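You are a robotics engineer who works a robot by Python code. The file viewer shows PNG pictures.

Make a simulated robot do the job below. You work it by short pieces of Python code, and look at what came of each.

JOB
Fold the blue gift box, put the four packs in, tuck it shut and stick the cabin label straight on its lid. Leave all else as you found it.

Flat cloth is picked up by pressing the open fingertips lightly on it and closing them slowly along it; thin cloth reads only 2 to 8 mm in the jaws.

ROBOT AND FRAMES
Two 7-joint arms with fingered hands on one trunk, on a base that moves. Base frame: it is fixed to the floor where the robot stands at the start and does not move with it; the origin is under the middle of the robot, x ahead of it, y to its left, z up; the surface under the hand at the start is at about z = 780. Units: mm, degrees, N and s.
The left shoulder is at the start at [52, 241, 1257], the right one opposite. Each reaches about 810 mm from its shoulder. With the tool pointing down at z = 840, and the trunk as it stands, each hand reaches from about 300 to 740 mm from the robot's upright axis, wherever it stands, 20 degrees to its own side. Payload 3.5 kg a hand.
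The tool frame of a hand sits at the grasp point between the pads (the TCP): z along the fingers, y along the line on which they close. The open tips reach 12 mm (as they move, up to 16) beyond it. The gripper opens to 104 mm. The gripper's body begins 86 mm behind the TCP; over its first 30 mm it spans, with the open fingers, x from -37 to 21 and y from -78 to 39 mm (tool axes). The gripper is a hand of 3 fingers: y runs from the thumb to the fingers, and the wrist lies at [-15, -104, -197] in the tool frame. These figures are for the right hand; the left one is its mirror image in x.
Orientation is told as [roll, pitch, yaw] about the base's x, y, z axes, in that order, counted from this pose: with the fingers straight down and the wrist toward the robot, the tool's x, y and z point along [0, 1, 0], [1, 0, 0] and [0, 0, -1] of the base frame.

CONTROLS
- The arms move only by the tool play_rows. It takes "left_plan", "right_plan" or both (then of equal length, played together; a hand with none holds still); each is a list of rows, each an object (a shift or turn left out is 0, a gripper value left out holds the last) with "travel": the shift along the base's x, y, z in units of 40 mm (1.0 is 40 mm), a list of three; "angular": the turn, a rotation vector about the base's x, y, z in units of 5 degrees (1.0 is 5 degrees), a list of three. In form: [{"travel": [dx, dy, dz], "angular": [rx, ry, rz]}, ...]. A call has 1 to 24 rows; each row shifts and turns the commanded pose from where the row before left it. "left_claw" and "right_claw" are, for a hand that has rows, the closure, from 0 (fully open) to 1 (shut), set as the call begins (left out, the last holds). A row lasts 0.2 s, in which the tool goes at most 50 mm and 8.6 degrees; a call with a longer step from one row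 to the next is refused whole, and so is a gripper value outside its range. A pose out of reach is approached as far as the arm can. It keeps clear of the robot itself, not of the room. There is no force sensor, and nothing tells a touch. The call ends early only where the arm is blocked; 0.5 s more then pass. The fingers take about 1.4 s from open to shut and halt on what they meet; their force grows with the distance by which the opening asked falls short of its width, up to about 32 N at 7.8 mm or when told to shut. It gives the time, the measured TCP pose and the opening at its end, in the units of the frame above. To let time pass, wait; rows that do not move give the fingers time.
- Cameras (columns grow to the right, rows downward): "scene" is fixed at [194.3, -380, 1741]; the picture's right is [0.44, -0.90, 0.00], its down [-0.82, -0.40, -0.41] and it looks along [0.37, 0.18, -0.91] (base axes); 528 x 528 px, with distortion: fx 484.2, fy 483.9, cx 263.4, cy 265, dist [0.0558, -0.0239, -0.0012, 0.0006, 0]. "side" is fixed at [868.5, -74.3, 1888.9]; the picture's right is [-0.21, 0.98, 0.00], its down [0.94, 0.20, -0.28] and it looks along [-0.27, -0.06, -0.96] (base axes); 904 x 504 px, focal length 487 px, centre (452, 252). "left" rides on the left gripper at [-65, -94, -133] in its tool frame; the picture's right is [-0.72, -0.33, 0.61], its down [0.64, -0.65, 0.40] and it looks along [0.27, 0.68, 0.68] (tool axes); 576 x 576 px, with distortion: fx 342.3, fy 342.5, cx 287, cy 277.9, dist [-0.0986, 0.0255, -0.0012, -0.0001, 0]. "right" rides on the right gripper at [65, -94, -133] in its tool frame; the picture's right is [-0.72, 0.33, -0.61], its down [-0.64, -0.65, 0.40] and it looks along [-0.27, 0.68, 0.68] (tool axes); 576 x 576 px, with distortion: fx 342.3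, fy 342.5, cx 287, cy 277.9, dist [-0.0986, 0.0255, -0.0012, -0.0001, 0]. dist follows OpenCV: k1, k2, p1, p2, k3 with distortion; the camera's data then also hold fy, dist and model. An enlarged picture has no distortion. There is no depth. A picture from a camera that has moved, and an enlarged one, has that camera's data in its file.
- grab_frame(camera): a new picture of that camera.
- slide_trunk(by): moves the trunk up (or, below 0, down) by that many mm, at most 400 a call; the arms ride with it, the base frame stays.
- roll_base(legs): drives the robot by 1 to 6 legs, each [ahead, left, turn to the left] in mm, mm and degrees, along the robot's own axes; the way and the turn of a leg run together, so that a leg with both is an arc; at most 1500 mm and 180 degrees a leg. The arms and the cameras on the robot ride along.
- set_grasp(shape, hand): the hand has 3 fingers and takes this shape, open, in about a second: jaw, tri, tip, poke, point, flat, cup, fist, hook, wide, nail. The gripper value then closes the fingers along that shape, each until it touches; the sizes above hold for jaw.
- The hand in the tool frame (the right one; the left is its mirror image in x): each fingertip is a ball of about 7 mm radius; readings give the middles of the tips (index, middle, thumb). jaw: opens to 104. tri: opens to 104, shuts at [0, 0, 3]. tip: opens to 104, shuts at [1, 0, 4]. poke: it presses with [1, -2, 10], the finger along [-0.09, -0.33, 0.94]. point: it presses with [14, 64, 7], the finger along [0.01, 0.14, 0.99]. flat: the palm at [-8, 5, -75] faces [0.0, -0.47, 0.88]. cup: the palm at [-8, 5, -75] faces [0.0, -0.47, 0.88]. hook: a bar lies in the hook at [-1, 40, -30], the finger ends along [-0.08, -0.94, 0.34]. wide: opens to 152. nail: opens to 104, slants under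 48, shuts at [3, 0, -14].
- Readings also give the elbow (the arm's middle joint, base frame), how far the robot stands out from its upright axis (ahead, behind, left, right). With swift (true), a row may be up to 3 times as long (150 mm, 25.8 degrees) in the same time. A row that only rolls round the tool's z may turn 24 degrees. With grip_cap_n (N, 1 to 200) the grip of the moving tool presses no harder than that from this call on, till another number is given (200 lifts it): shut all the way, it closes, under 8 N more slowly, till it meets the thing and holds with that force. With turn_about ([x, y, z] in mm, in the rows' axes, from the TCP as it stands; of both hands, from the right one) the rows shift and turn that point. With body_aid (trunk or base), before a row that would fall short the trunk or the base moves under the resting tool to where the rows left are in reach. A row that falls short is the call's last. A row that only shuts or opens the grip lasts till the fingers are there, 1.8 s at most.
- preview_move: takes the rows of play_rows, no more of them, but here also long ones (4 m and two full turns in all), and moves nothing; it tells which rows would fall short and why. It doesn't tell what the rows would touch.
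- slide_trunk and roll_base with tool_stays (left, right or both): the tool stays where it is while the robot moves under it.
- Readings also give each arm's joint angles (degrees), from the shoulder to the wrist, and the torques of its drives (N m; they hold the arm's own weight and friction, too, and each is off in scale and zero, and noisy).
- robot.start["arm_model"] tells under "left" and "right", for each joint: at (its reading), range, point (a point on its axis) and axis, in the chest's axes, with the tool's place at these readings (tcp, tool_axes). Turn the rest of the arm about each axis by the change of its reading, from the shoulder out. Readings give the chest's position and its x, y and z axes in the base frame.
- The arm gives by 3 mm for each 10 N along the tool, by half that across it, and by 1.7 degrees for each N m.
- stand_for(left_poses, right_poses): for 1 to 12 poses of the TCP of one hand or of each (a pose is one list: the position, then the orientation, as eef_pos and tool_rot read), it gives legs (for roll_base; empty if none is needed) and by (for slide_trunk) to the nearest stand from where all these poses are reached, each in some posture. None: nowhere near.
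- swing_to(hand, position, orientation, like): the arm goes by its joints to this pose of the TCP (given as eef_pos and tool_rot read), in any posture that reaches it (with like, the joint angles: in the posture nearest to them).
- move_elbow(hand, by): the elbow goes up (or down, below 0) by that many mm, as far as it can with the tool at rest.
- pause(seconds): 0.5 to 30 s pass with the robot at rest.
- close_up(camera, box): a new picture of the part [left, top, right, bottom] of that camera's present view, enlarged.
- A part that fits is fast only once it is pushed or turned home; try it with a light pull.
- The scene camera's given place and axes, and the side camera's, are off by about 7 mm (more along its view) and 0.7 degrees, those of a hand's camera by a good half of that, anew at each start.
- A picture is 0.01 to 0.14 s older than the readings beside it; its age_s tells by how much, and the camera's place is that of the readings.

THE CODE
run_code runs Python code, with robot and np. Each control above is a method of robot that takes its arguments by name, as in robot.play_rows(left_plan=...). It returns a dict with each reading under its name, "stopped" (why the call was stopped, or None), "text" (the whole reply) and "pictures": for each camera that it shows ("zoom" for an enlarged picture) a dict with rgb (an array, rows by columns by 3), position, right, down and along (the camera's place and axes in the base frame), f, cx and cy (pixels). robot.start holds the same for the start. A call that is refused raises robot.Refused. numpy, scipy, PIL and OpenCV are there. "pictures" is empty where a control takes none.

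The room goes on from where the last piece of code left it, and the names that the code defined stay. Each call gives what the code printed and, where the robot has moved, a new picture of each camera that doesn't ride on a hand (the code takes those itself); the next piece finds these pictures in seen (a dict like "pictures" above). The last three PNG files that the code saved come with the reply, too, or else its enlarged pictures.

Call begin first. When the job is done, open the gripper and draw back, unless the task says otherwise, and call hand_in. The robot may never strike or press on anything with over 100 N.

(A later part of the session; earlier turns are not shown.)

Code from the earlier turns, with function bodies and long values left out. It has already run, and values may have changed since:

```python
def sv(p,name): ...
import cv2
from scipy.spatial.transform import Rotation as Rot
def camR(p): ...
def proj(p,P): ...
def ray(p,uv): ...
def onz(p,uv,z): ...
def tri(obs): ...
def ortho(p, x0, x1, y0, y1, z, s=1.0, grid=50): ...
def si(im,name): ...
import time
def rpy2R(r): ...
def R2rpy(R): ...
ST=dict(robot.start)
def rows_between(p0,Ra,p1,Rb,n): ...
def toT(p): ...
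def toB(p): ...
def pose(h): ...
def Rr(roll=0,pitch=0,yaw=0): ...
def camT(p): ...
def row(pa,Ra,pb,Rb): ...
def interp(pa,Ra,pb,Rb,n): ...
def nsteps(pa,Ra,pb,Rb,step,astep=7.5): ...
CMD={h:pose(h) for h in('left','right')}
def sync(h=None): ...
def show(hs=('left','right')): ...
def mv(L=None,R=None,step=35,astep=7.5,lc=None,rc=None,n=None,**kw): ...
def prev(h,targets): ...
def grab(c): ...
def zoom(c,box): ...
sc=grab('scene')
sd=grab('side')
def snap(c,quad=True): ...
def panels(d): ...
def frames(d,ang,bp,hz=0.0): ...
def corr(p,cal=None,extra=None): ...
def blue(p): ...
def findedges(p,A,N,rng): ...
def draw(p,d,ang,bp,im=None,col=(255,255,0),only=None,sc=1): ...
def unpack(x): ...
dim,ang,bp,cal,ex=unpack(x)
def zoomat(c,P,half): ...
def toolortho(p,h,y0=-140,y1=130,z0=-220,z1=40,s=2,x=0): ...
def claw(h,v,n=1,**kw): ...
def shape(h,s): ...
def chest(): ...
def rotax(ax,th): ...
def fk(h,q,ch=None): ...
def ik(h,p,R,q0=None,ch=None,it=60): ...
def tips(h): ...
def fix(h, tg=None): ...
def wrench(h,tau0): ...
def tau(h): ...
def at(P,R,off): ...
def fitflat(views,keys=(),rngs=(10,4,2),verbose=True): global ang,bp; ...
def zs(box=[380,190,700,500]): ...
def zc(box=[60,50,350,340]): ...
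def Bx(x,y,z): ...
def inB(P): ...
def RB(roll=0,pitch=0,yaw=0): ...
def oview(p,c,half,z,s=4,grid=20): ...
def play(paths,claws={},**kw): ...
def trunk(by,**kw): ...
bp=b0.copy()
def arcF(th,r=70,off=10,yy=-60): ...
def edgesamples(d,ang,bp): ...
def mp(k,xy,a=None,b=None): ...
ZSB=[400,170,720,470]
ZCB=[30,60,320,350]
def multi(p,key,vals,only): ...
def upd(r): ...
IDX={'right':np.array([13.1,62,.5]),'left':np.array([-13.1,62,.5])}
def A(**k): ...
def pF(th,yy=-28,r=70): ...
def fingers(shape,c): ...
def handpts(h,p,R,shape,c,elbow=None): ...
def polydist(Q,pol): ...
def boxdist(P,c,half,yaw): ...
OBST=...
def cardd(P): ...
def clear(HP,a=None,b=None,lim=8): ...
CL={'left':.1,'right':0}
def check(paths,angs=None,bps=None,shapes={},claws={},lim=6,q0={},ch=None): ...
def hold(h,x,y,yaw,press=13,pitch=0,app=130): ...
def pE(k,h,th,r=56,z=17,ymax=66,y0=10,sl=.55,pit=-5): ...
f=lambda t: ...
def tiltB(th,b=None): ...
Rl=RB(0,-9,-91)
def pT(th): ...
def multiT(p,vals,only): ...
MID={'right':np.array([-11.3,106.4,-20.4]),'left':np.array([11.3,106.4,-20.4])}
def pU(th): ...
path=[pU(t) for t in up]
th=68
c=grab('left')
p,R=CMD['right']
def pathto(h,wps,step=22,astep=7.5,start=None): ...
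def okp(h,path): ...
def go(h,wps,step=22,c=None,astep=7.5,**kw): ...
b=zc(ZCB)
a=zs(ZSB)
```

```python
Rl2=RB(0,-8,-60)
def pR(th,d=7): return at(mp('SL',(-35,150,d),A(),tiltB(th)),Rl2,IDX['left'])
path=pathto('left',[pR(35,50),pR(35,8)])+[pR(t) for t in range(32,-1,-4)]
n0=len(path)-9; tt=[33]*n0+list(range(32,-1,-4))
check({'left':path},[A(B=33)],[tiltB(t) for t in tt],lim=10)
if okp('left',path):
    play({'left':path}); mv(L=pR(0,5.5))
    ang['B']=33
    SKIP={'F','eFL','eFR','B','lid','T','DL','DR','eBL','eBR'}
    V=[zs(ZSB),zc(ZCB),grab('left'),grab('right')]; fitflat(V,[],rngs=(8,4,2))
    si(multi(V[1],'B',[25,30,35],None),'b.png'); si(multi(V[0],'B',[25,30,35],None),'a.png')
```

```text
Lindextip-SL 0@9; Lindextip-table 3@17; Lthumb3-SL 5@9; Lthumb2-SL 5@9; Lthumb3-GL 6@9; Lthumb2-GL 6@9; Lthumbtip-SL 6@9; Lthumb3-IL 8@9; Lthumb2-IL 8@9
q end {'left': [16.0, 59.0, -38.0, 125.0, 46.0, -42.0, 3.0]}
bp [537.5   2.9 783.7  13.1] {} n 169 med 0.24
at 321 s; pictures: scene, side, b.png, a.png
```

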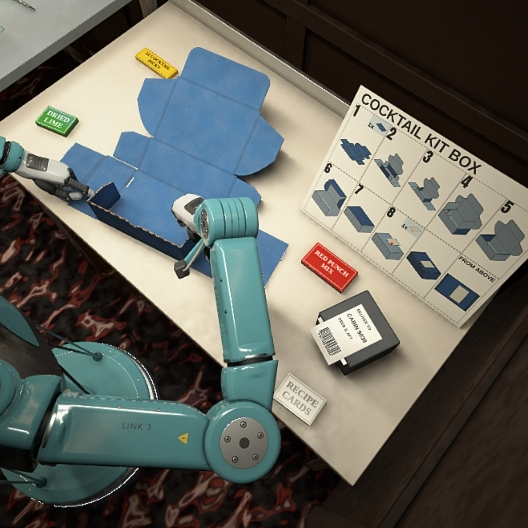

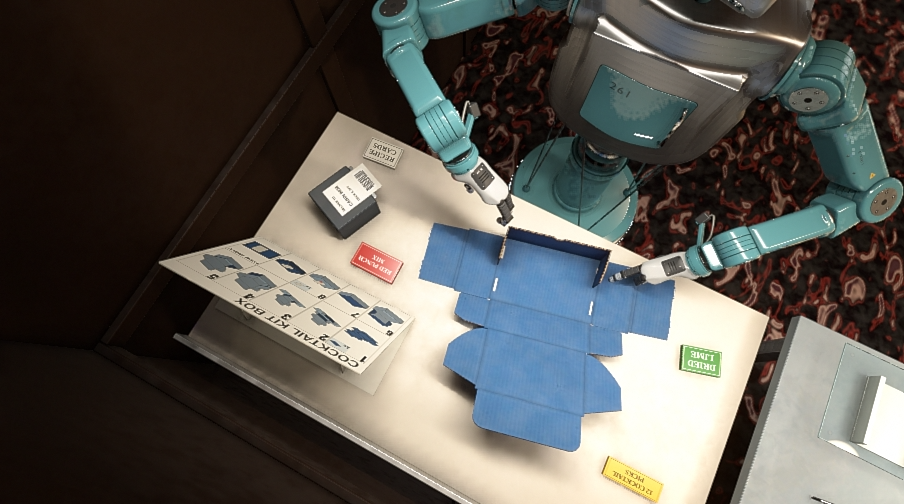

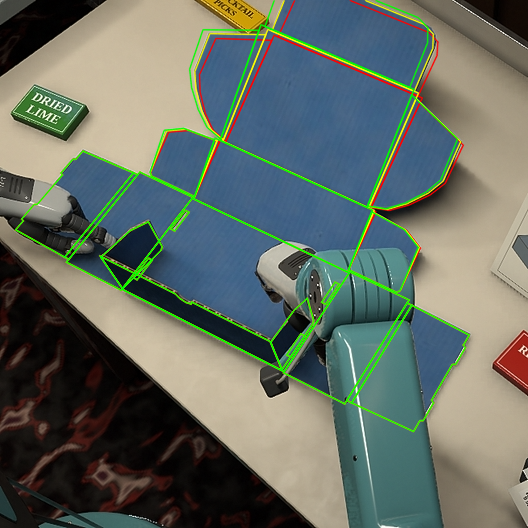

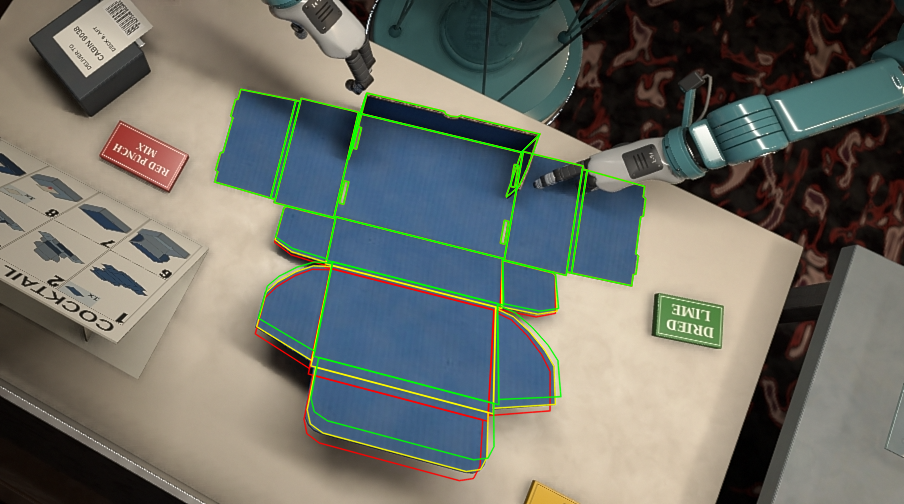

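```python
from scipy.optimize import minimize
ang['B']=32; ang['lid']=-3
def search(h,shape,c,tipoff,key,thetas,par,x0s,soft=('eBL','DL'),sh=None,extra=None,tipname='index'):
    H0,r,nm=handpts(h,np.zeros(3),np.eye(3),shape,c); iw=list(nm).index('wrist')
    FM=[frames(dim,A(**{key:t}),bp) for t in thetas]
    istip=np.array([n.endswith('tip') for n in nm])
    def cost(x,verb=False):
        tot=0
        for t,(P,Fm) in zip(thetas,FM):
            k,xy,R=par(x,t); Rk,tk=Fm[k]; p=Rk@np.array(xy)+tk-R@tipoff; X=H0@R.T+p; o={}
            for kk,v in P.items():
                if kk in('_slots','T','DR','eBR','eFR','SR','GR','IR','GL'): continue
                d=polydist((X-Fm[kk][1])@Fm[kk][0],v[3])-r
                m=np.where(np.linalg.norm(H0-tipoff,axis=1)<30,0,np.where(np.linalg.norm(H0-tipoff,axis=1)<110,2,8)) if kk in(key,'lid')+soft else 6
                e=np.maximum(0,m-d).max(); tot+=e**2*(.4 if kk in soft else 1); o[kk]=d.min()
            d=X[:,2]-781.5-r-np.where(np.linalg.norm(H0-tipoff,axis=1)>150,20,0); tot+=max(0,5-d.min())**2; o['table']=d.min()
            w=np.linalg.norm(X[iw]-sh); tot+=(max(0,w-535)/3)**2
            if verb: print(t,np.round(xy),R2rpy(Rot.from_euler('z',-bp[3],degrees=True).as_matrix()@R).round(0),'reach',round(w),{a:round(b) for a,b in o.items() if b<10})
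        return tot+(extra(x) if extra else 0)
    best=None
    for x0 in x0s:
        s=minimize(cost,x0,method='Powell',options=dict(maxfev=350,xtol=.5))
        if best is None or s.fun<best.fun: best=s
    print(shape,best.fun,best.x.round(1)); cost(best.x,True); return best.x
def par(x,t):
    u=(t-32)/100; r=np.clip(x[6]+x[7]*u,55,115); yy=np.clip(x[8],70,100)
    Rq=Rot.from_euler('z',bp[3],degrees=True).as_matrix()@Rot.from_euler('y',-(x[3]*u),degrees=True).as_matrix()@Rr(x[0],x[1]+x[4]*u,x[2]+x[5]*u)
    return ('B' if r<82 else 'lid'),(76.4+r,yy,-9.5),Rq
SH=np.array([185,241,1150.]); t_=time.time()
ex=lambda x:(max(0,x[6]-85)/8)**2+(max(0,x[6]+x[7]-80)/8)**2+(x[3]**2+x[4]**2+x[5]**2)/1500
xa=search('left','point',0,IDX['left'],'B',[32,60,90,135],par,[[40,-35,-95,50,0,0,100,-25,95]],sh=SH,extra=ex); print(time.time()-t_)
xb=search('left','jaw',0,np.array([-6.5,58,3]),'B',[32,60,90,135],par,[[-75,0,-10,10,0,0,90,-15,98]],sh=SH,extra=ex); print(time.time()-t_)
xc=search('left','flat',0,MID['left'],'B',[32,60,90,135],par,[[-75,15,-40,10,0,0,90,-15,98],[0,-20,-110,0,0,0,100,-15,98]],sh=SH,extra=ex); print(time.time()-t_)
```

```text
point 222.36238671590633 [  3.3 -33.8 -94.1  41.3   1.4  -2.5  87.4  -5.4 101. ]
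32 [164. 100. -10.] [  3. -34. -94.] reach 544 {'B': 1, 'lid': -7, 'eBL': 0, 'DL': -8}
60 [162. 100. -10.] [  17.  -32. -102.] reach 490 {'B': 1, 'lid': -5, 'eBL': 1, 'DL': -8}
90 [161. 100. -10.] [  30.  -28. -109.] reach 430 {'B': 0, 'lid': -3, 'eBL': 2, 'DL': -8}
135 [158. 100. -10.] [  49.  -19. -117.] reach 365 {'B': 0, 'lid': 0, 'eBL': 2, 'DL': 0}
2.3273072242736816
jaw 7.7293483457499175 [-71.6   2.  -44.1  27.1  -3.5 -17.3  65.2 -14.6 100.6]
32 [142. 100. -10.] [-72.   2. -44.] reach 536 {'B': -1, 'lid': 6, 'eBL': -2, 'DL': -1, 'table': 5}
60 [138. 100. -10.] [-66.  -4. -49.] reach 517 {'B': 0, 'eBL': 4, 'DL': 8}
90 [133. 100. -10.] [-59.  -9. -55.] reach 495 {'B': 0, 'eBL': 7}
135 [131. 100. -10.] [-46. -14. -65.] reach 469 {'B': 0, 'eBL': 9, 'SL': 6, 'IL': 6, 'table': 8}
4.937875509262085
flat 22.92129628439315 [-7.700e+01  1.000e-01 -4.750e+01  1.320e+01 -1.000e+00 -5.000e-01
  8.420e+01 -9.400e+00  1.006e+02]
32 [161. 100. -10.] [-77.   0. -48.] reach 522 {'B': -1, 'lid': -1, 'eBL': 0, 'DL': -2, 'table': 5}
60 [158. 100. -10.] [-74.  -3. -48.] reach 483 {'B': -1, 'lid': -1, 'eBL': 0, 'DL': -1}
90 [155. 100. -10.] [-71.  -6. -48.] reach 444 {'B': -1, 'lid': 0, 'eBL': 0, 'DL': -3}
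135 [151. 100. -10.] [-67. -10. -49.] reach 414 {'B': -2, 'lid': 0, 'eBL': 2, 'DL': 0}
10.502588033676147
at 321 s; pictures: none, as the robot has not moved
```

```python
xb2=xb.copy(); xb2[8]=97; xb2[6]=68; xb2[7]=-6
JI={'left':np.array([-6.5,58,3]),'right':np.array([6.5,58,3])}
def pB(t,d=9.5,out=0):
    k,xy,R=par(xb2,max(t,32)); return at(mp('B',(xy[0],xy[1]+out,-d),A(B=t)),R,JI['left'])
c0=chest(); CH2=(c0[0]+[70,0,-20],c0[1])
ths=list(range(32,113,5))
for pos,ya,c in(((0,0),30,.35),((5,5),20,.4)):
    check({'left':[pB(t) for t in ths],'right':[(Bx(*pos,11),RB(0,0,ya))]},[A(B=t,lid=0) for t in ths],shapes={'left':'jaw'},claws={'left':0,'right':c},lim=8,ch=CH2)
```

```text
Rmiddle1-B -6@16; Rmiddle2-B -6@16; Rmiddle1-lid -5@16; Lindex1-DL -4@0; Lindex2-DL -4@0; Rpalm-lid -3@16; Lindex3-B -1@0; Lindex2-B -1@0; Lindex3-eBL -1@0; Lindex2-eBL -1@0; Lindextip-B -1@0; Rmiddletip-base -0@0; Rindextip-base 0@0; Rthumbtip-base 1@0; Lindex3-DL 2@0; Rmiddletip-table 2@0; Lindex3-lid 2@0; Lindex2-lid 2@0; Rindextip-table 3@0; Rthumbtip-table 3@0; Lpalm-DL 4@2; Lindextip-lid 4@0; Lindextip-eBL 4@0; Lmiddletip-B 5@16; Lindextip-DL 6@0; Lindex1-eBL 6@0; Lmiddletip-table 6@0; Rindex1-lid 6@16
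q end {'left': [30.0, 35.0, -22.0, 84.0, 108.0, -78.0, -26.0], 'right': [58.0, 27.0, -76.0, 116.0, 31.0, -70.0, 40.0]}
Rmiddle1-lid -9@16; Rmiddle1-B -9@16; Rmiddle2-B -7@16; Rpalm-lid -7@16; Lindex1-DL -4@0; Lindex2-DL -4@0; Rindex1-lid -2@16; Lindex3-B -1@0; Lindex2-B -1@0; Lindex3-eBL -1@0; Lindex2-eBL -1@0; Lindextip-B -1@0; Rmiddletip-base -0@0; Rindextip-base 0@0; Rthumbtip-base 1@0; Lindex3-DL 2@0; Rmiddletip-table 2@0; Lindex3-lid 2@0; Lindex2-lid 2@0; Rindextip-table 3@0; Rindex1-B 3@16; Rthumbtip-table 3@0; Lpalm-DL 4@2; Lindextip-lid 4@0; Lindextip-eBL 4@0; Rmiddletip-B 4@16; Lmiddletip-B 5@16; Lindextip-DL 6@0; Lindex1-eBL 6@0; Lmiddletip-table 6@0; Rindex2-B 7@16
q end {'left': [30.0, 35.0, -22.0, 84.0, 108.0, -78.0, -26.0], 'right': [57.0, 24.0, -76.0, 115.0, 24.0, -77.0, 51.0]}
at 321 s; pictures: none, as the robot has not moved
```

```python
check({'left':[pB(t) for t in ths],'right':[(Bx(-20,10,11),RB(0,0,45))]},[A(B=t,lid=0) for t in ths],shapes={'left':'jaw'},claws={'left':0,'right':.35},lim=8,ch=CH2)
mv(L=pR(0,45),step=5)
si(draw(zc(ZCB),dim,ang,bp),'a.png')
```

```text
Lindex1-DL -4@0; Lindex2-DL -4@0; Lindex3-B -1@0; Lindex2-B -1@0; Lindex3-eBL -1@0; Lindex2-eBL -1@0; Lindextip-B -1@0; Rmiddletip-base -0@0; Rindextip-base 0@0; Rthumbtip-base 1@0; Lindex3-DL 2@0; Rmiddletip-table 2@0; Lindex3-lid 2@0; Lindex2-lid 2@0; Rindextip-table 3@0; Rthumbtip-table 3@0; Lpalm-DL 4@2; Lindextip-lid 4@0; Lindextip-eBL 4@0; Lmiddletip-B 5@16; Lindextip-DL 6@0; Lindex1-eBL 6@0; Lmiddletip-table 6@0
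q end {'left': [30.0, 35.0, -22.0, 84.0, 108.0, -78.0, -26.0], 'right': [58.0, 29.0, -76.0, 116.0, 40.0, -64.0, 25.0]}
at 323 s; pictures: scene, side, a.png
```

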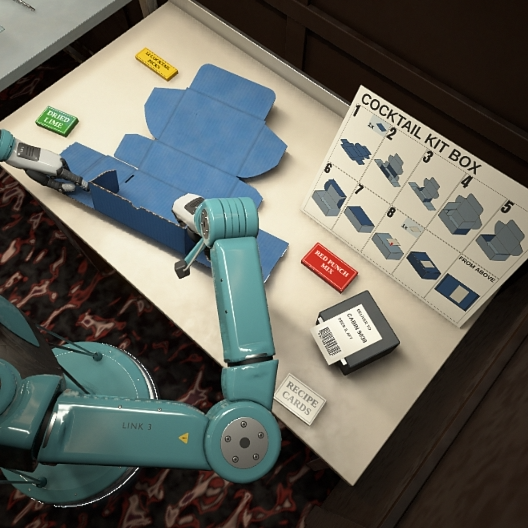

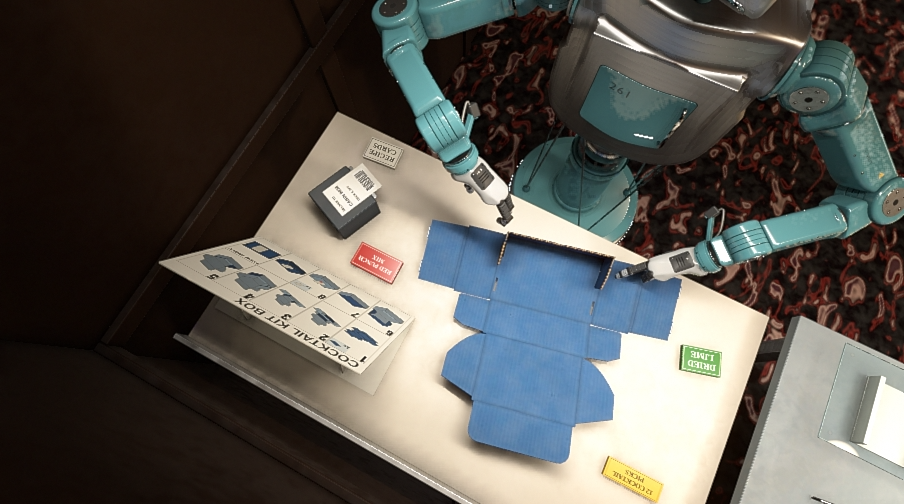

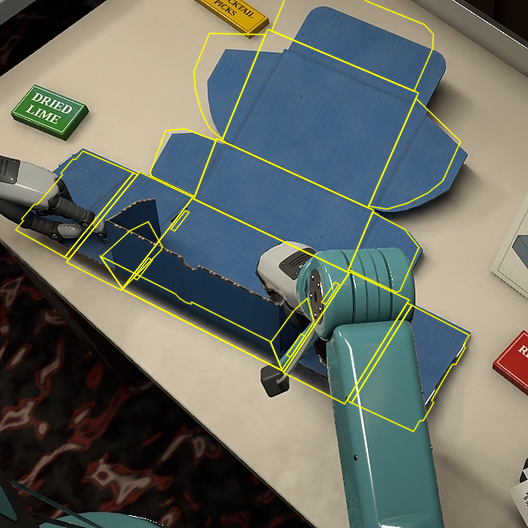

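```python
mv(L=pR(0,5.5),step=6)
Rh=RB(0,0,45)
go('right',[(Bx(-15,10,150),Rh)],c=.35)
go('right',[(Bx(-20,10,60),Rh),(Bx(-20,10,16),Rh)],step=14)
go('left',[pR(0,60),at(Bx(20,230,140),RB(0,-8,-70),IDX['left'])])
shape('left','jaw'); claw('left',0); CL['left']=0
r=upd(robot.roll_base(legs=[[68,0,0]],tool_stays='right')); sync(); print(r['stopped'],chest()[0]); show()
V=[zs(ZSB),zc(ZCB),grab('left'),grab('right')]; fitflat(V,[],rngs=(8,4,2)); si(draw(V[0],dim,ang,bp),'a.png')
```

```text
None [ 1.67062464e+02 -2.70261469e-01  1.16880000e+03]
left p [548.  289.7 907.1] rpy [  0.   -6.1 -57.1] err [0. 0. 0.] open 98.1 q [26.2, 71.7, -20.4, 116.3, 94.1, -57.1, -31.2] el [ 237.  524. 1074.]
right p [515.3   9.  798.1] rpy [ 0.1  0.  58.3] err [0. 0. 0.] open 66.2 q [58.6, 28.5, -78.9, 113.4, 39.2, -60.5, 25.1] el [ 404. -361.  988.]
bp [538.4   3.2 783.7  12.8] {} n 185 med 0.56
at 336 s; pictures: scene, side, a.png
```

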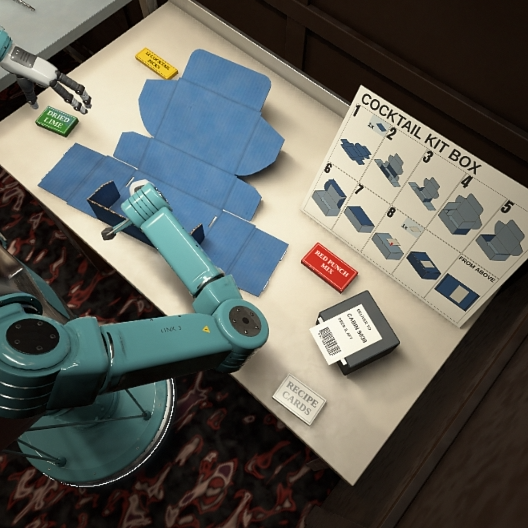

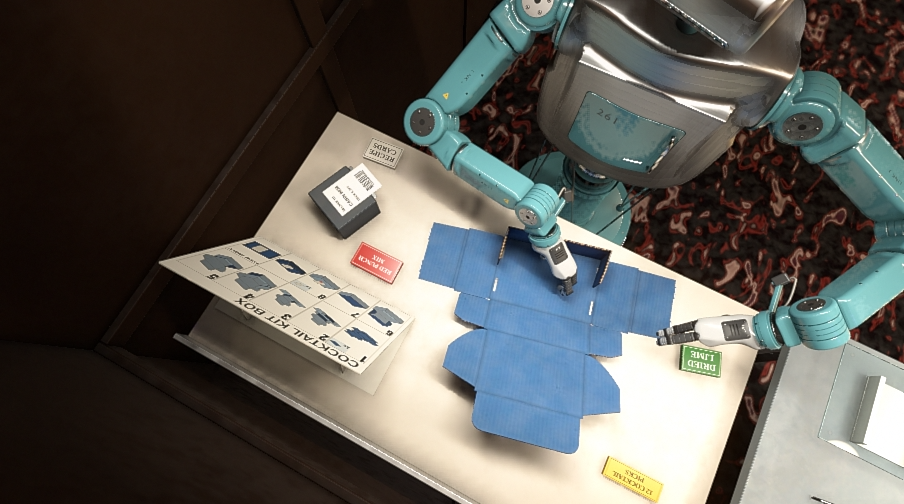

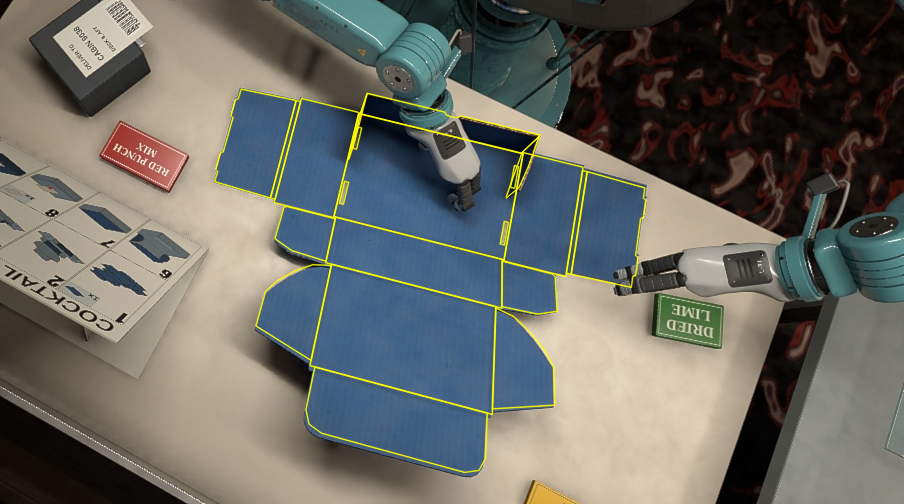

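```python
t0=tau('right'); mv(R=(Bx(-20,10,-2),Rh),step=5); print(wrench('right',t0).round(1)); CL['right']=.35
p,R=pB(30,10,110)
app=pathto('left',[(p+[0,20,90],R),(p,R),pB(30,10,0)],step=18)
ths=list(range(35,111,5)); path=[pB(t) for t in ths]
check({'left':app+path},[A()]*len(app)+[A(B=t,lid=0) for t in ths],lim=8); print(len(app))
print(okp('left',app+path))
```

```text
[-2.9 -2.7 23.6]
Rthumbtip-table -8@0; Rindextip-table -7@0; Rmiddletip-table -7@0; Rthumbtip-base -6@0; Rindextip-base -4@0; Rmiddletip-base -3@0; Lindex1-DL -3@24; Lindex2-DL -3@24; Lindex3-B -1@24; Lindex2-B -1@24; Lindex3-eBL -1@24; Lindex2-eBL -1@24; Lindextip-B -0@24; Rmiddle2-base 0@0; Lindex3-DL 2@24; Lindextip-eBL 2@19; Rmiddle2-table 3@0; Lindex3-lid 3@24; Lindex2-lid 3@24; Lmiddletip-table 4@16; Lpalm-DL 4@25; Lindextip-lid 4@24; Lmiddletip-B 5@39; Lindextip-DL 6@24; Rindex3-base 6@0; Rindex2-base 6@0; Lindex1-eBL 7@24
q end {'left': [31.0, 34.0, -23.0, 78.0, 108.0, -79.0, -30.0]}
24
True
at 337 s; pictures: scene, side
```

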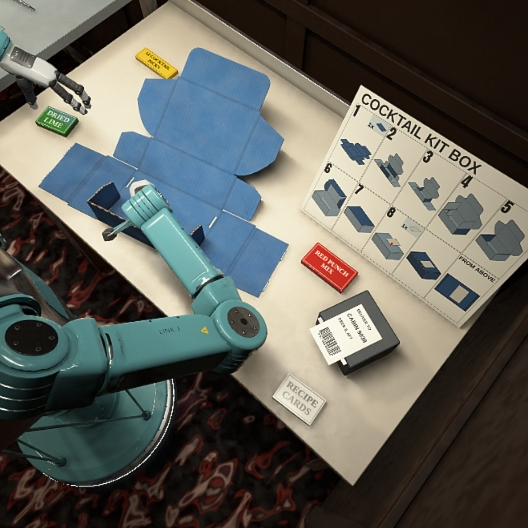

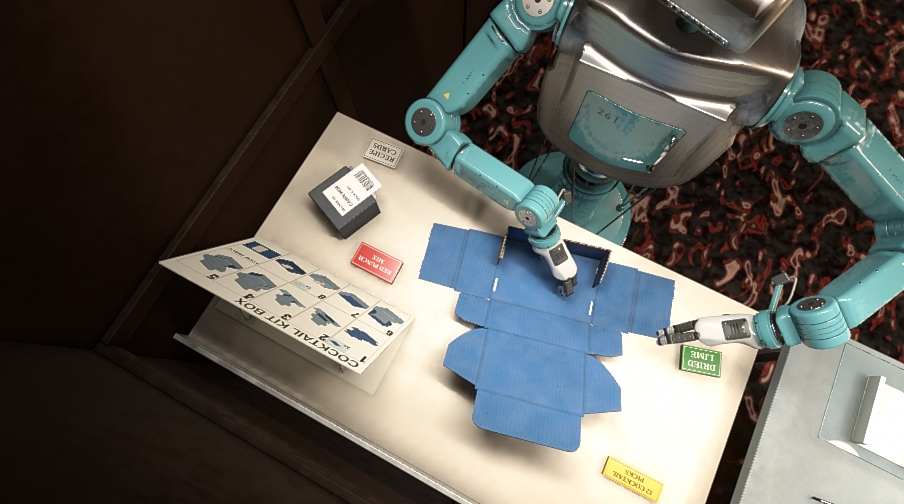

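```python
play({'left':app[:17]}); show(['left']); a=grab('left')
play({'left':app[17:]}); show(['left']); b=grab('left')
si(np.hstack([draw(a,dim,ang,bp),draw(b,dim,ang,bp)]),'a.png')
```

```text
STOPPED: stopped in row 17 (left hand): the arm was blocked; the commanded pose is now the measured one
NOTE []
Traceback (most recent call last):
  File "code69", line 2, in <module>
    play({'left':app[:17]}); show(['left']); a=grab('left')
    ~~~~^^^^^^^^^^^^^^^^^^^
  File "code27", line 15, in play
    print('NOTE',extra); sync(); raise RuntimeError('move stopped')
                                 ^^^^^^^^^^^^^^^^^^^^^^^^^^^^^^^^^^
RuntimeError: move stopped
at 342 s; pictures: scene, side
```

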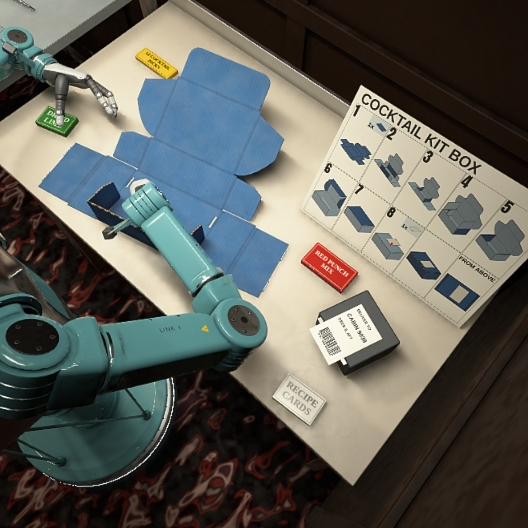

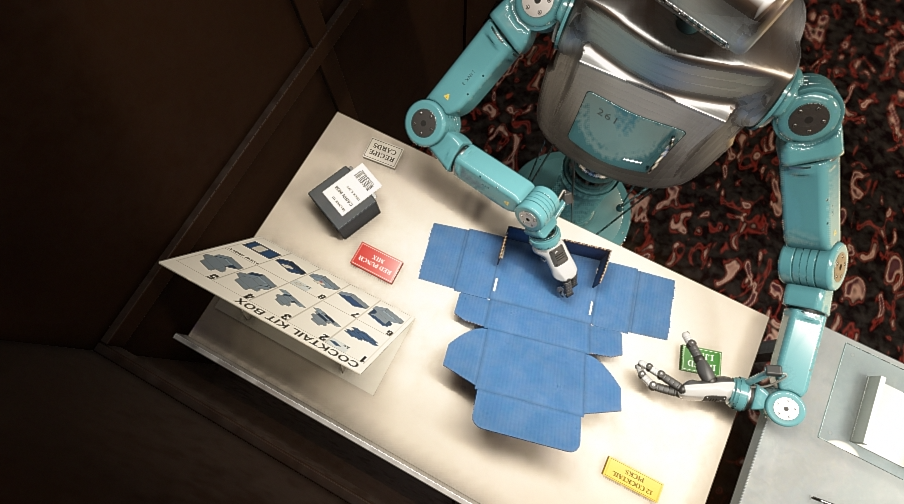

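```python
print(ST['text']); show(); print(app[16][0],app[15][0]); print(fk('left',ST['left_joint angles'])[2].round(0)); print(tips('left').round(0))
sv(zoom('side',[620,280,904,500]),'a.png'); sv(zoom('scene',[0,0,160,160]),'b.png'); sv(grab('right'),'c.png')
```

```text
time_s: 341.7
left_eef_pos: [697.3, 334.3, 852.0]
left_tool_rot: [-71.1, 0.9, -45.8]
left_opening: 98.1
left_shape: jaw
left_fingertips: [[-6.4, 54.7, 4.1], [10.6, 59.0, 3.4], [-0.7, -60.3, 2.5]]
left_joint angles: [42.3, 40.8, -26.1, 50.1, 122.6, -88.8, -23.3]
left_joint torques: [10.55, 4.67, 4.26, 3.33, 1.08, -0.46, -0.06]
left_elbow: [493.6, 541.1, 983.2]
right_eef_pos: [562.0, 94.5, 794.6]
right_tool_rot: [0.0, -0.1, 43.4]
right_opening: 67.2
right_shape: jaw
right_fingertips: [[5.4, 39.5, 3.7], [-11.2, 39.7, 4.1], [0.1, -40.7, 2.6]]
right_joint angles: [58.3, 27.9, -78.8, 112.1, 39.2, -59.8, 24.3]
right_joint torques: [9.23, 0.34, 4.16, 1.79, -0.44, 0.21, 0.07]
right_elbow: [355.3, -229.8, 991.0]
left joints allow a turn about the tool's z of: [20.0, -120.0]
trunk travel left (down, up): [-263.0, 491.0]
robot x, y, heading: [164.3, 185.8, -14.8]
stands out: [567.0, 240.0, 543.0, 419.0]
chest position: [219.0, 175.4, 1169.6]
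chest axes: [[0.9543, -0.2535, -0.1584], [0.2567, 0.9665, -0.0001], [0.1531, -0.0406, 0.9874]]
stopped in row 17 (left hand): the arm was blocked; the commanded pose is now the measured one
left p [586.4 278.1 852. ] rpy [-71.1   0.9 -30.8] err [0. 0. 0.] open 98.1 q [42.3, 40.8, -26.1, 50.1, 122.6, -88.8, -23.3] el [336. 425. 983.]
right p [517.8  11.5 794.6] rpy [ 0.  -0.1 58.4] err [0. 0. 0.] open 67.2 q [58.3, 27.9, -78.8, 112.1, 39.2, -59.8, 24.3] el [ 402. -355.  991.]
[581.95634334 270.55389695 805.91322867] [581.95634334 273.88723028 820.91322867]
[[ 185.  174. 1166.]
 [ 185.  241. 1166.]
 [ 222.  301. 1109.]
 [ 335.  429.  983.]
 [ 413.  465.  945.]
 [ 596.  496.  904.]
 [ 603.  443.  889.]]
[[630. 245. 856.]
 [637. 248. 840.]
 [533. 307. 853.]]
at 342 s; pictures: a.png, b.png, c.png
```

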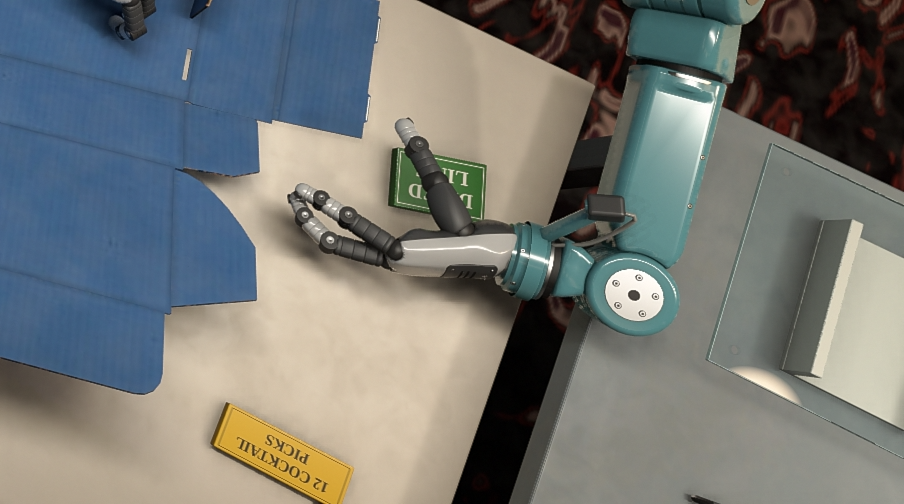

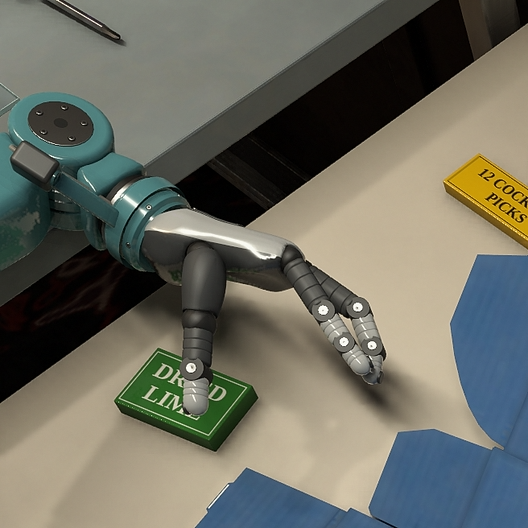

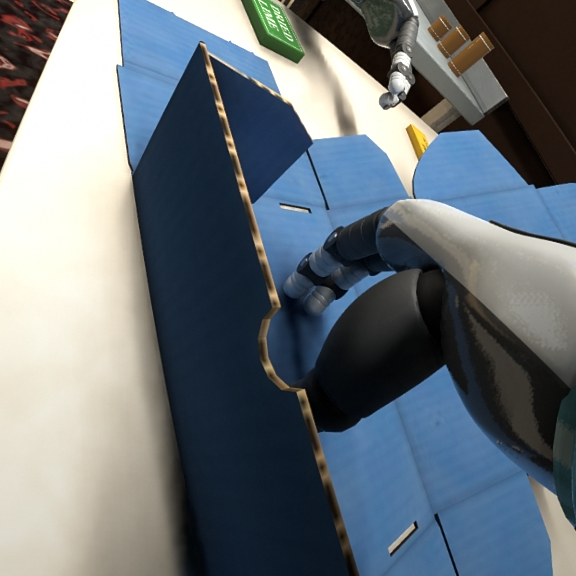

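```python
def drawarm(p,h):
    q=corr(p); im=p['rgb'].astype('uint8').copy(); pp,RR,pts,axs=fk(h,ST[h+'_joint angles'])
    for j in(3,5):
        a=axs[j]; u=np.cross(a,[0,0,1.]); u/=np.linalg.norm(u); v=np.cross(a,u); r=55 if j==3 else 40
        for s,c in((-45,(255,0,0)),(0,(255,255,0)),(45,(0,255,0))):
            C=pts[j]+s*a+r*(np.outer(np.cos(np.linspace(0,6.283,40)),u)+np.outer(np.sin(np.linspace(0,6.283,40)),v))
            cv2.polylines(im,[proj(q,C).astype('int32')],True,c,1)
    cv2.polylines(im,[proj(q,np.r_[pts[3:],[pp]]).astype('int32')],False,(255,0,255),1)
    return im
w=fk('left',ST['left_joint angles'])[2][5]; print(fk('left',ST['left_joint angles'])[3][5])
a=zoom('side',[700,230,904,450]); b=zoom('scene',[0,0,120,120]); c=zoom('side',[400,90,600,290])
si(drawarm(a,'left'),'a.png'); si(drawarm(b,'left'),'b.png'); si(drawarm(c,'right'),'c.png')
for z in(760,780,800,820,840):
    print(z,onz(corr(sd),[[797,317],[745,503]],z).round(0).tolist(),onz(corr(sc),[[22,78],[108,2]],z).round(0).tolist())
```

```text
[ 0.24921346 -0.23540965  0.93943424]
760 [[345.0, 558.0, 760.0], [778.0, 573.0, 760.0]] [[591.0, 585.0, 760.0], [931.0, 632.0, 760.0]]
780 [[354.0, 547.0, 780.0], [779.0, 561.0, 780.0]] [[584.0, 562.0, 780.0], [917.0, 608.0, 780.0]]
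800 [[364.0, 535.0, 800.0], [781.0, 550.0, 800.0]] [[578.0, 539.0, 800.0], [904.0, 584.0, 800.0]]
820 [[373.0, 524.0, 820.0], [782.0, 538.0, 820.0]] [[571.0, 516.0, 820.0], [891.0, 560.0, 820.0]]
840 [[382.0, 513.0, 840.0], [784.0, 527.0, 840.0]] [[565.0, 493.0, 840.0], [878.0, 536.0, 840.0]]
at 342 s; pictures: a.png, b.png, c.png
```

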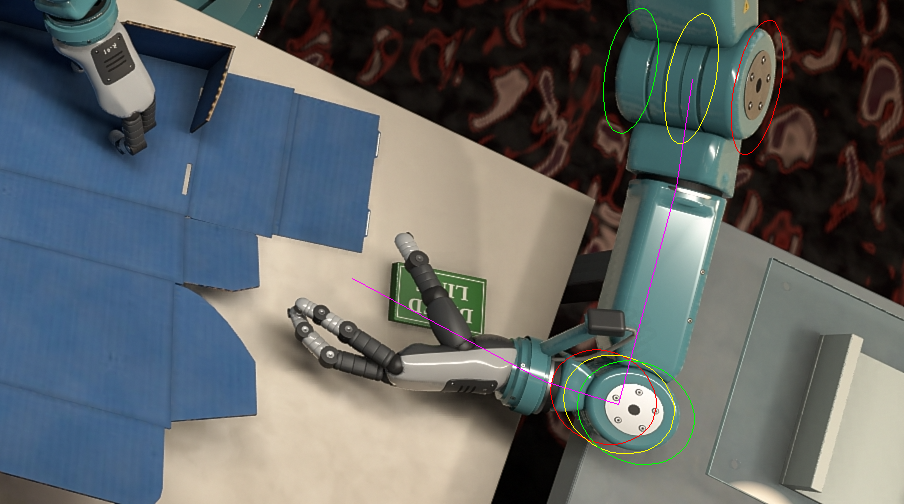

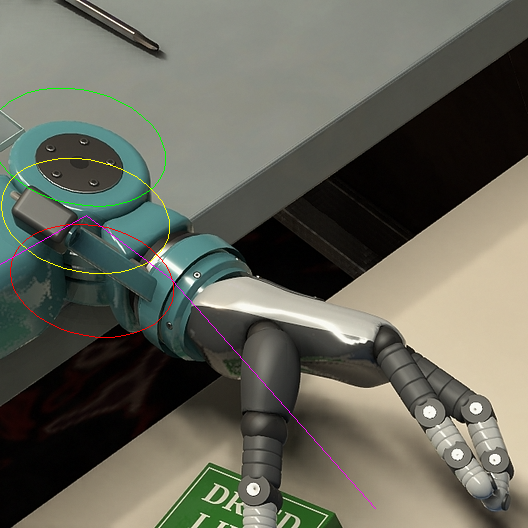

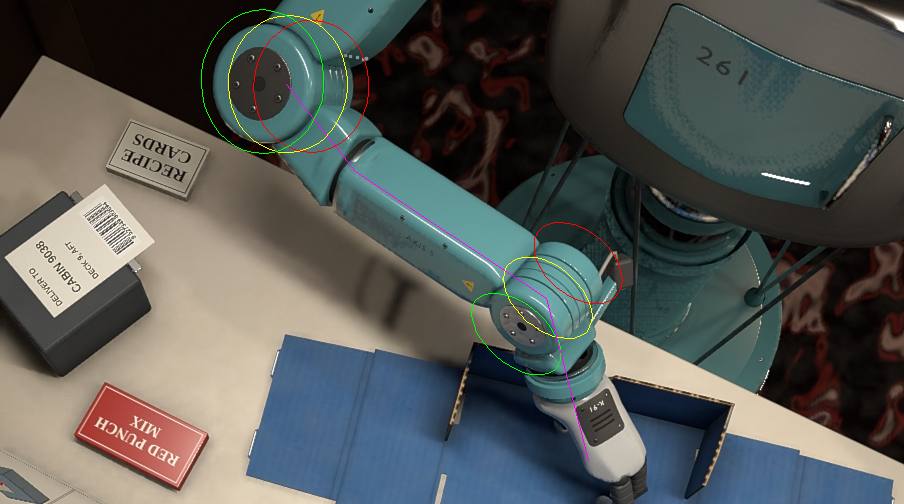

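```python
a=zoom('side',[720,290,840,504]); sv(a,'a.png'); print(a['rgb'].shape)
im=b['rgb']
for z in(780,800,820,840,860):
    print(z,onz(corr(b),[[190,217],[473,0]],z).round(0).tolist())
ZA=a; ZB=b
l=grab('left'); sv(l,'b.png')
```

```text
(504, 904, 3)
780 [[683.0, 601.0, 780.0], [922.0, 616.0, 780.0]]
800 [[675.0, 578.0, 800.0], [909.0, 592.0, 800.0]]
820 [[667.0, 554.0, 820.0], [896.0, 568.0, 820.0]]
840 [[658.0, 530.0, 840.0], [882.0, 544.0, 840.0]]
860 [[650.0, 507.0, 860.0], [869.0, 520.0, 860.0]]
at 342 s; pictures: a.png, b.png
```

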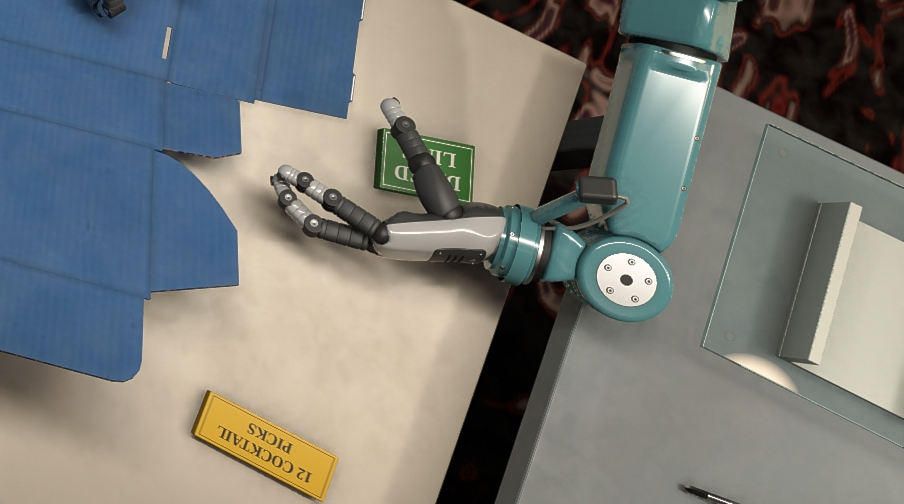

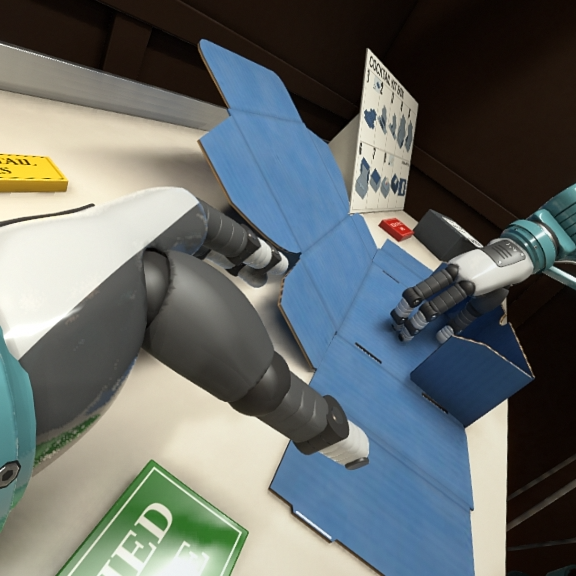

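```python
for z in(820,840,860): print(z,onz(corr(ZA),[[581,312],[524,500]],z).round(0).tolist())
OBST['grey']=([680,820,600],[310,305,255],2.8)
for out in(75,60):
    p,R=pB(30,10,out); print(inB(p).round(0))
    app=pathto('left',[(p+[0,0,60],R),(p,R),pB(30,10,0)],step=12)
    check({'left':app},lim=12)
```

```text
820 [[616.0, 531.0, 820.0], [783.0, 534.0, 820.0]]
840 [[620.0, 520.0, 840.0], [785.0, 522.0, 840.0]]
860 [[625.0, 509.0, 860.0], [786.0, 511.0, 860.0]]
[102. 216.  22.]
Lindextip-eBL -5@7; Lindex1-DL -2@15; Lindex2-DL -2@15; Lmiddletip-eBL -0@6; Rmiddletip-base -0@0; Rindextip-base 0@0; Rthumbtip-base 1@0; Lindex2-eBL 1@15; Lindex3-eBL 1@13; Lindex3-B 1@15; Lindex2-B 1@15; Rmiddletip-table 2@0; Lindextip-B 2@15; Rindextip-table 3@0; Rthumbtip-table 3@0; Lmiddletip-table 4@8; Lindex3-DL 4@15; Lindex3-lid 4@15; Lindex2-lid 4@15; Lpalm-DL 5@15; Lindextip-lid 6@15; Lindex1-eBL 7@15; Lwrist-grey 7@8; Lindextip-DL 8@15; Lmiddle3-table 8@8; Lmiddle2-table 8@8
q end {'left': [40.0, 24.0, -19.0, 50.0, 106.0, -82.0, -20.0]}
[102. 201.  22.]
Lindextip-eBL -7@8; Lmiddletip-eBL -3@6; Lindex1-DL -2@14; Lindex2-DL -2@14; Rmiddletip-base -0@0; Rindextip-base 0@0; Rthumbtip-base 1@0; Lindex2-eBL 1@14; Lindex3-eBL 1@12; Lindex3-B 1@14; Lindex2-B 1@14; Rmiddletip-table 2@0; Lindextip-B 2@14; Rindextip-table 3@0; Rthumbtip-table 3@0; Lmiddletip-table 4@9; Lindex3-DL 4@14; Lindex3-lid 4@14; Lindex2-lid 4@14; Lpalm-DL 5@14; Lindextip-lid 6@14; Lindex1-eBL 7@14; Lwrist-grey 8@0; Lindextip-DL 8@14; Lmiddle3-table 8@9; Lmiddle2-table 8@9; Lmiddle3-DL 10@5; Lmiddle2-DL 10@5; Lmiddle3-eBL 10@7; Lmiddle2-eBL 10@7; Lmiddle1-DL 12@5
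q end {'left': [40.0, 24.0, -19.0, 50.0, 106.0, -82.0, -20.0]}
at 342 s; pictures: none, as the robot has not moved
```

```python
R=pB(30)[1]
print(inB(tips('left')).round(0))
app=pathto('left',[at(Bx(150,182,72),R,JI['left']),at(Bx(150,182,25),R,JI['left']),pB(30,10,0)],step=11)
check({'left':app},lim=20); print(okp('left',app),len(app))
```

```text
[[143. 215.  72.]
 [151. 217.  56.]
 [ 63. 297.  69.]]
Lwrist-grey -4@7; Lindex1-DL -2@15; Lindex2-DL -2@15; Rmiddletip-base -0@0; Rindextip-base 0@0; Rthumbtip-base 1@0; Lindex2-eBL 1@15; Lindex3-B 1@15; Lindex2-B 1@15; Lindex3-eBL 2@15; Rmiddletip-table 2@0; Lindextip-B 2@15; Rindextip-table 3@0; Lindextip-eBL 3@14; Rthumbtip-table 3@0; Lmiddletip-table 3@7; Lindex3-DL 4@15; Lindex3-lid 4@15; Lindex2-lid 4@15; Lpalm-DL 5@15; Lindextip-lid 6@15; Lindex1-eBL 7@15; Lindextip-DL 8@15; Lmiddle3-table 8@7; Lmiddle2-table 8@7; Lforearm-grey 8@7; Lmiddletip-eBL 12@4; Rmiddle2-base 13@0; Rmiddle2-table 16@0; Lthumb2-eBL 16@15; Lthumbtip-IL 16@12; Lthumbtip-GL 16@13; Lthumbtip-SL 16@13; Lmiddle1-table 16@7; Lthumb1-eBL 16@15; Lindex1-B 17@15; Lmiddle1-DL 17@15; Lthumb3-eBL 18@15; Lthumbtip-table 18@7; Lwrist-green 19@15; Lflange-green 19@11; Lmiddletip-B 19@15; Rindex3-base 19@0; Rindex2-base 19@0; Lthumbtip-eBL 20@15; Rthumb3-F 20@0; Rthumb2-F 20@0
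q end {'left': [40.0, 24.0, -19.0, 50.0, 106.0, -82.0, -20.0]}
True 16
at 342 s; pictures: scene, side
```

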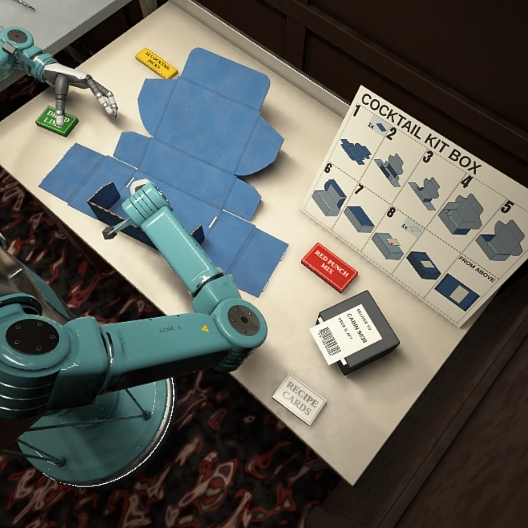

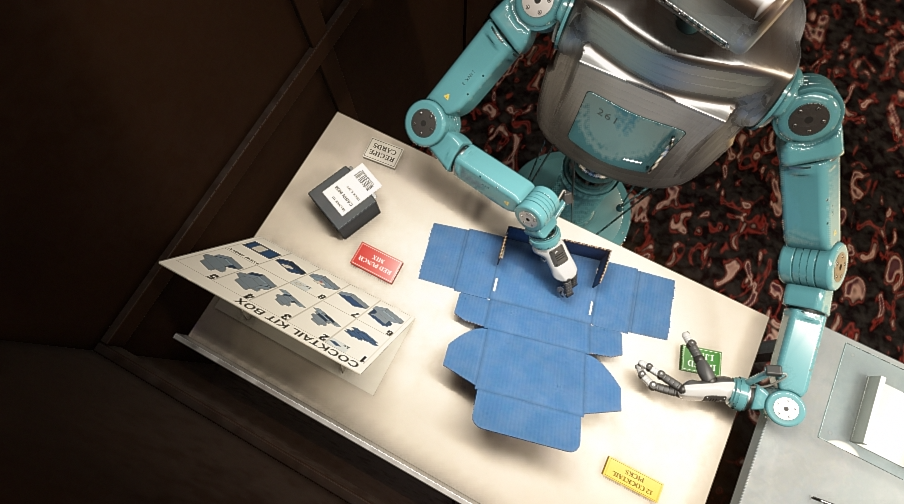

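```python
R2=RB(-62,2,-44)
app=pathto('left',[at(Bx(158,168,72),R2,JI['left']),at(Bx(156,160,32),R2,JI['left']),at(Bx(146,135,27),R,JI['left']),pB(30,10,0)],step=10)
check({'left':app},lim=20); print(okp('left',app),len(app))
```

```text
Lindex1-DL -2@16; Lindex2-DL -2@16; Rmiddletip-base -0@0; Rindextip-base 0@0; Rthumbtip-base 1@0; Lindex2-eBL 1@16; Lindex3-B 1@16; Lindex2-B 1@16; Lindex3-eBL 2@16; Rmiddletip-table 2@0; Lindextip-B 2@16; Rindextip-table 3@0; Lindextip-eBL 3@15; Rthumbtip-table 3@0; Lmiddletip-table 4@16; Lindex3-DL 4@16; Lindex3-lid 4@16; Lindex2-lid 4@16; Lmiddle3-DL 5@4; Lmiddle2-DL 5@4; Lpalm-DL 5@16; Lindextip-lid 6@16; Lindex1-eBL 7@16; Lindextip-DL 8@16; Lmiddle3-table 8@16; Lmiddle2-table 8@16; Lmiddletip-DL 9@4; Lwrist-grey 10@0; Lmiddle1-DL 11@5; Rmiddle2-base 13@0; Lmiddletip-eBL 14@6; Rmiddle2-table 16@0; Lthumb2-eBL 16@16; Lthumbtip-SL 16@16; Lthumb1-eBL 16@16; Lindex1-B 17@16; Lmiddle1-table 17@16; Lthumbtip-GL 17@14; Lthumbtip-IL 17@13; Lthumb3-eBL 18@16; Lthumbtip-table 18@16; Lwrist-green 19@16; Lmiddletip-B 19@16; Rindex3-base 19@0; Rindex2-base 19@0; Lthumbtip-eBL 20@16; Rthumb3-F 20@0; Rthumb2-F 20@0
q end {'left': [40.0, 24.0, -19.0, 50.0, 106.0, -82.0, -20.0]}
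True 17
at 342 s; pictures: scene, side
```

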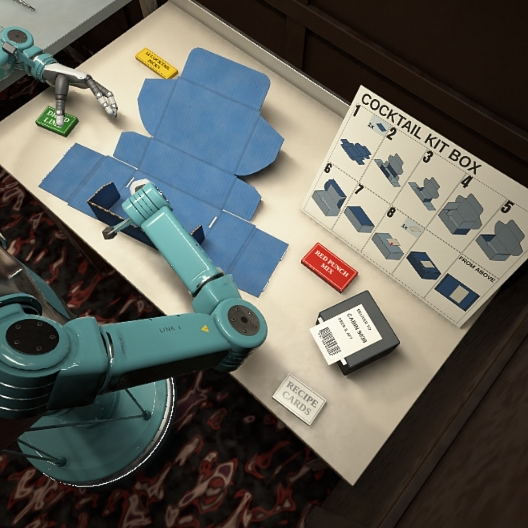

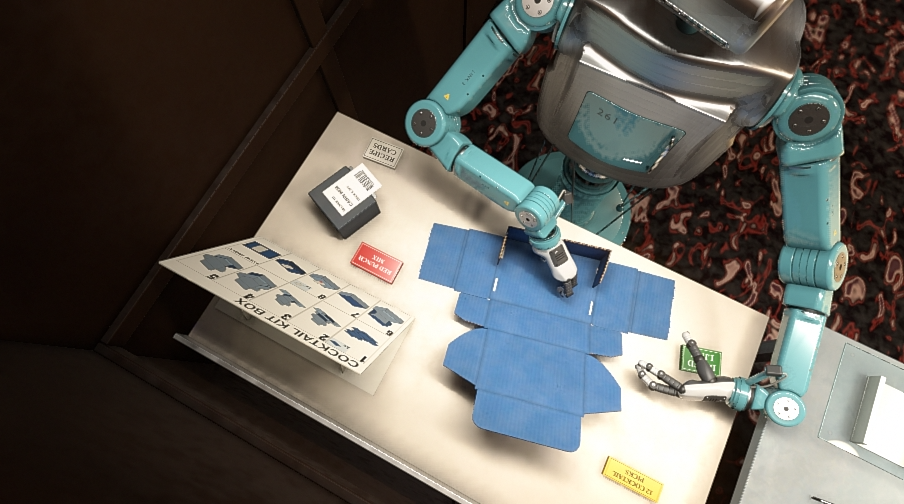

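```python
play({'left':app}); show(['left']); a=grab('left')
play({'left':[pB(t) for t in range(35,71,5)]}); b=grab('left')
si(np.hstack([draw(a,dim,ang,bp),draw(b,dim,A(B=70),bp)]),'a.png')
ZCB=[20,20,330,330]
si(draw(zc(ZCB),dim,A(B=70),bp),'b.png')
```

```text
left p [606.2 162.3 808.4] rpy [-71.4   2.1 -31.3] err [-0.2 -1.   2.5] open 96.3 q [41.9, 28.1, -28.9, 51.0, 115.2, -77.9, -21.3] el [357. 370. 953.]
at 348 s; pictures: scene, side, a.png, b.png
```

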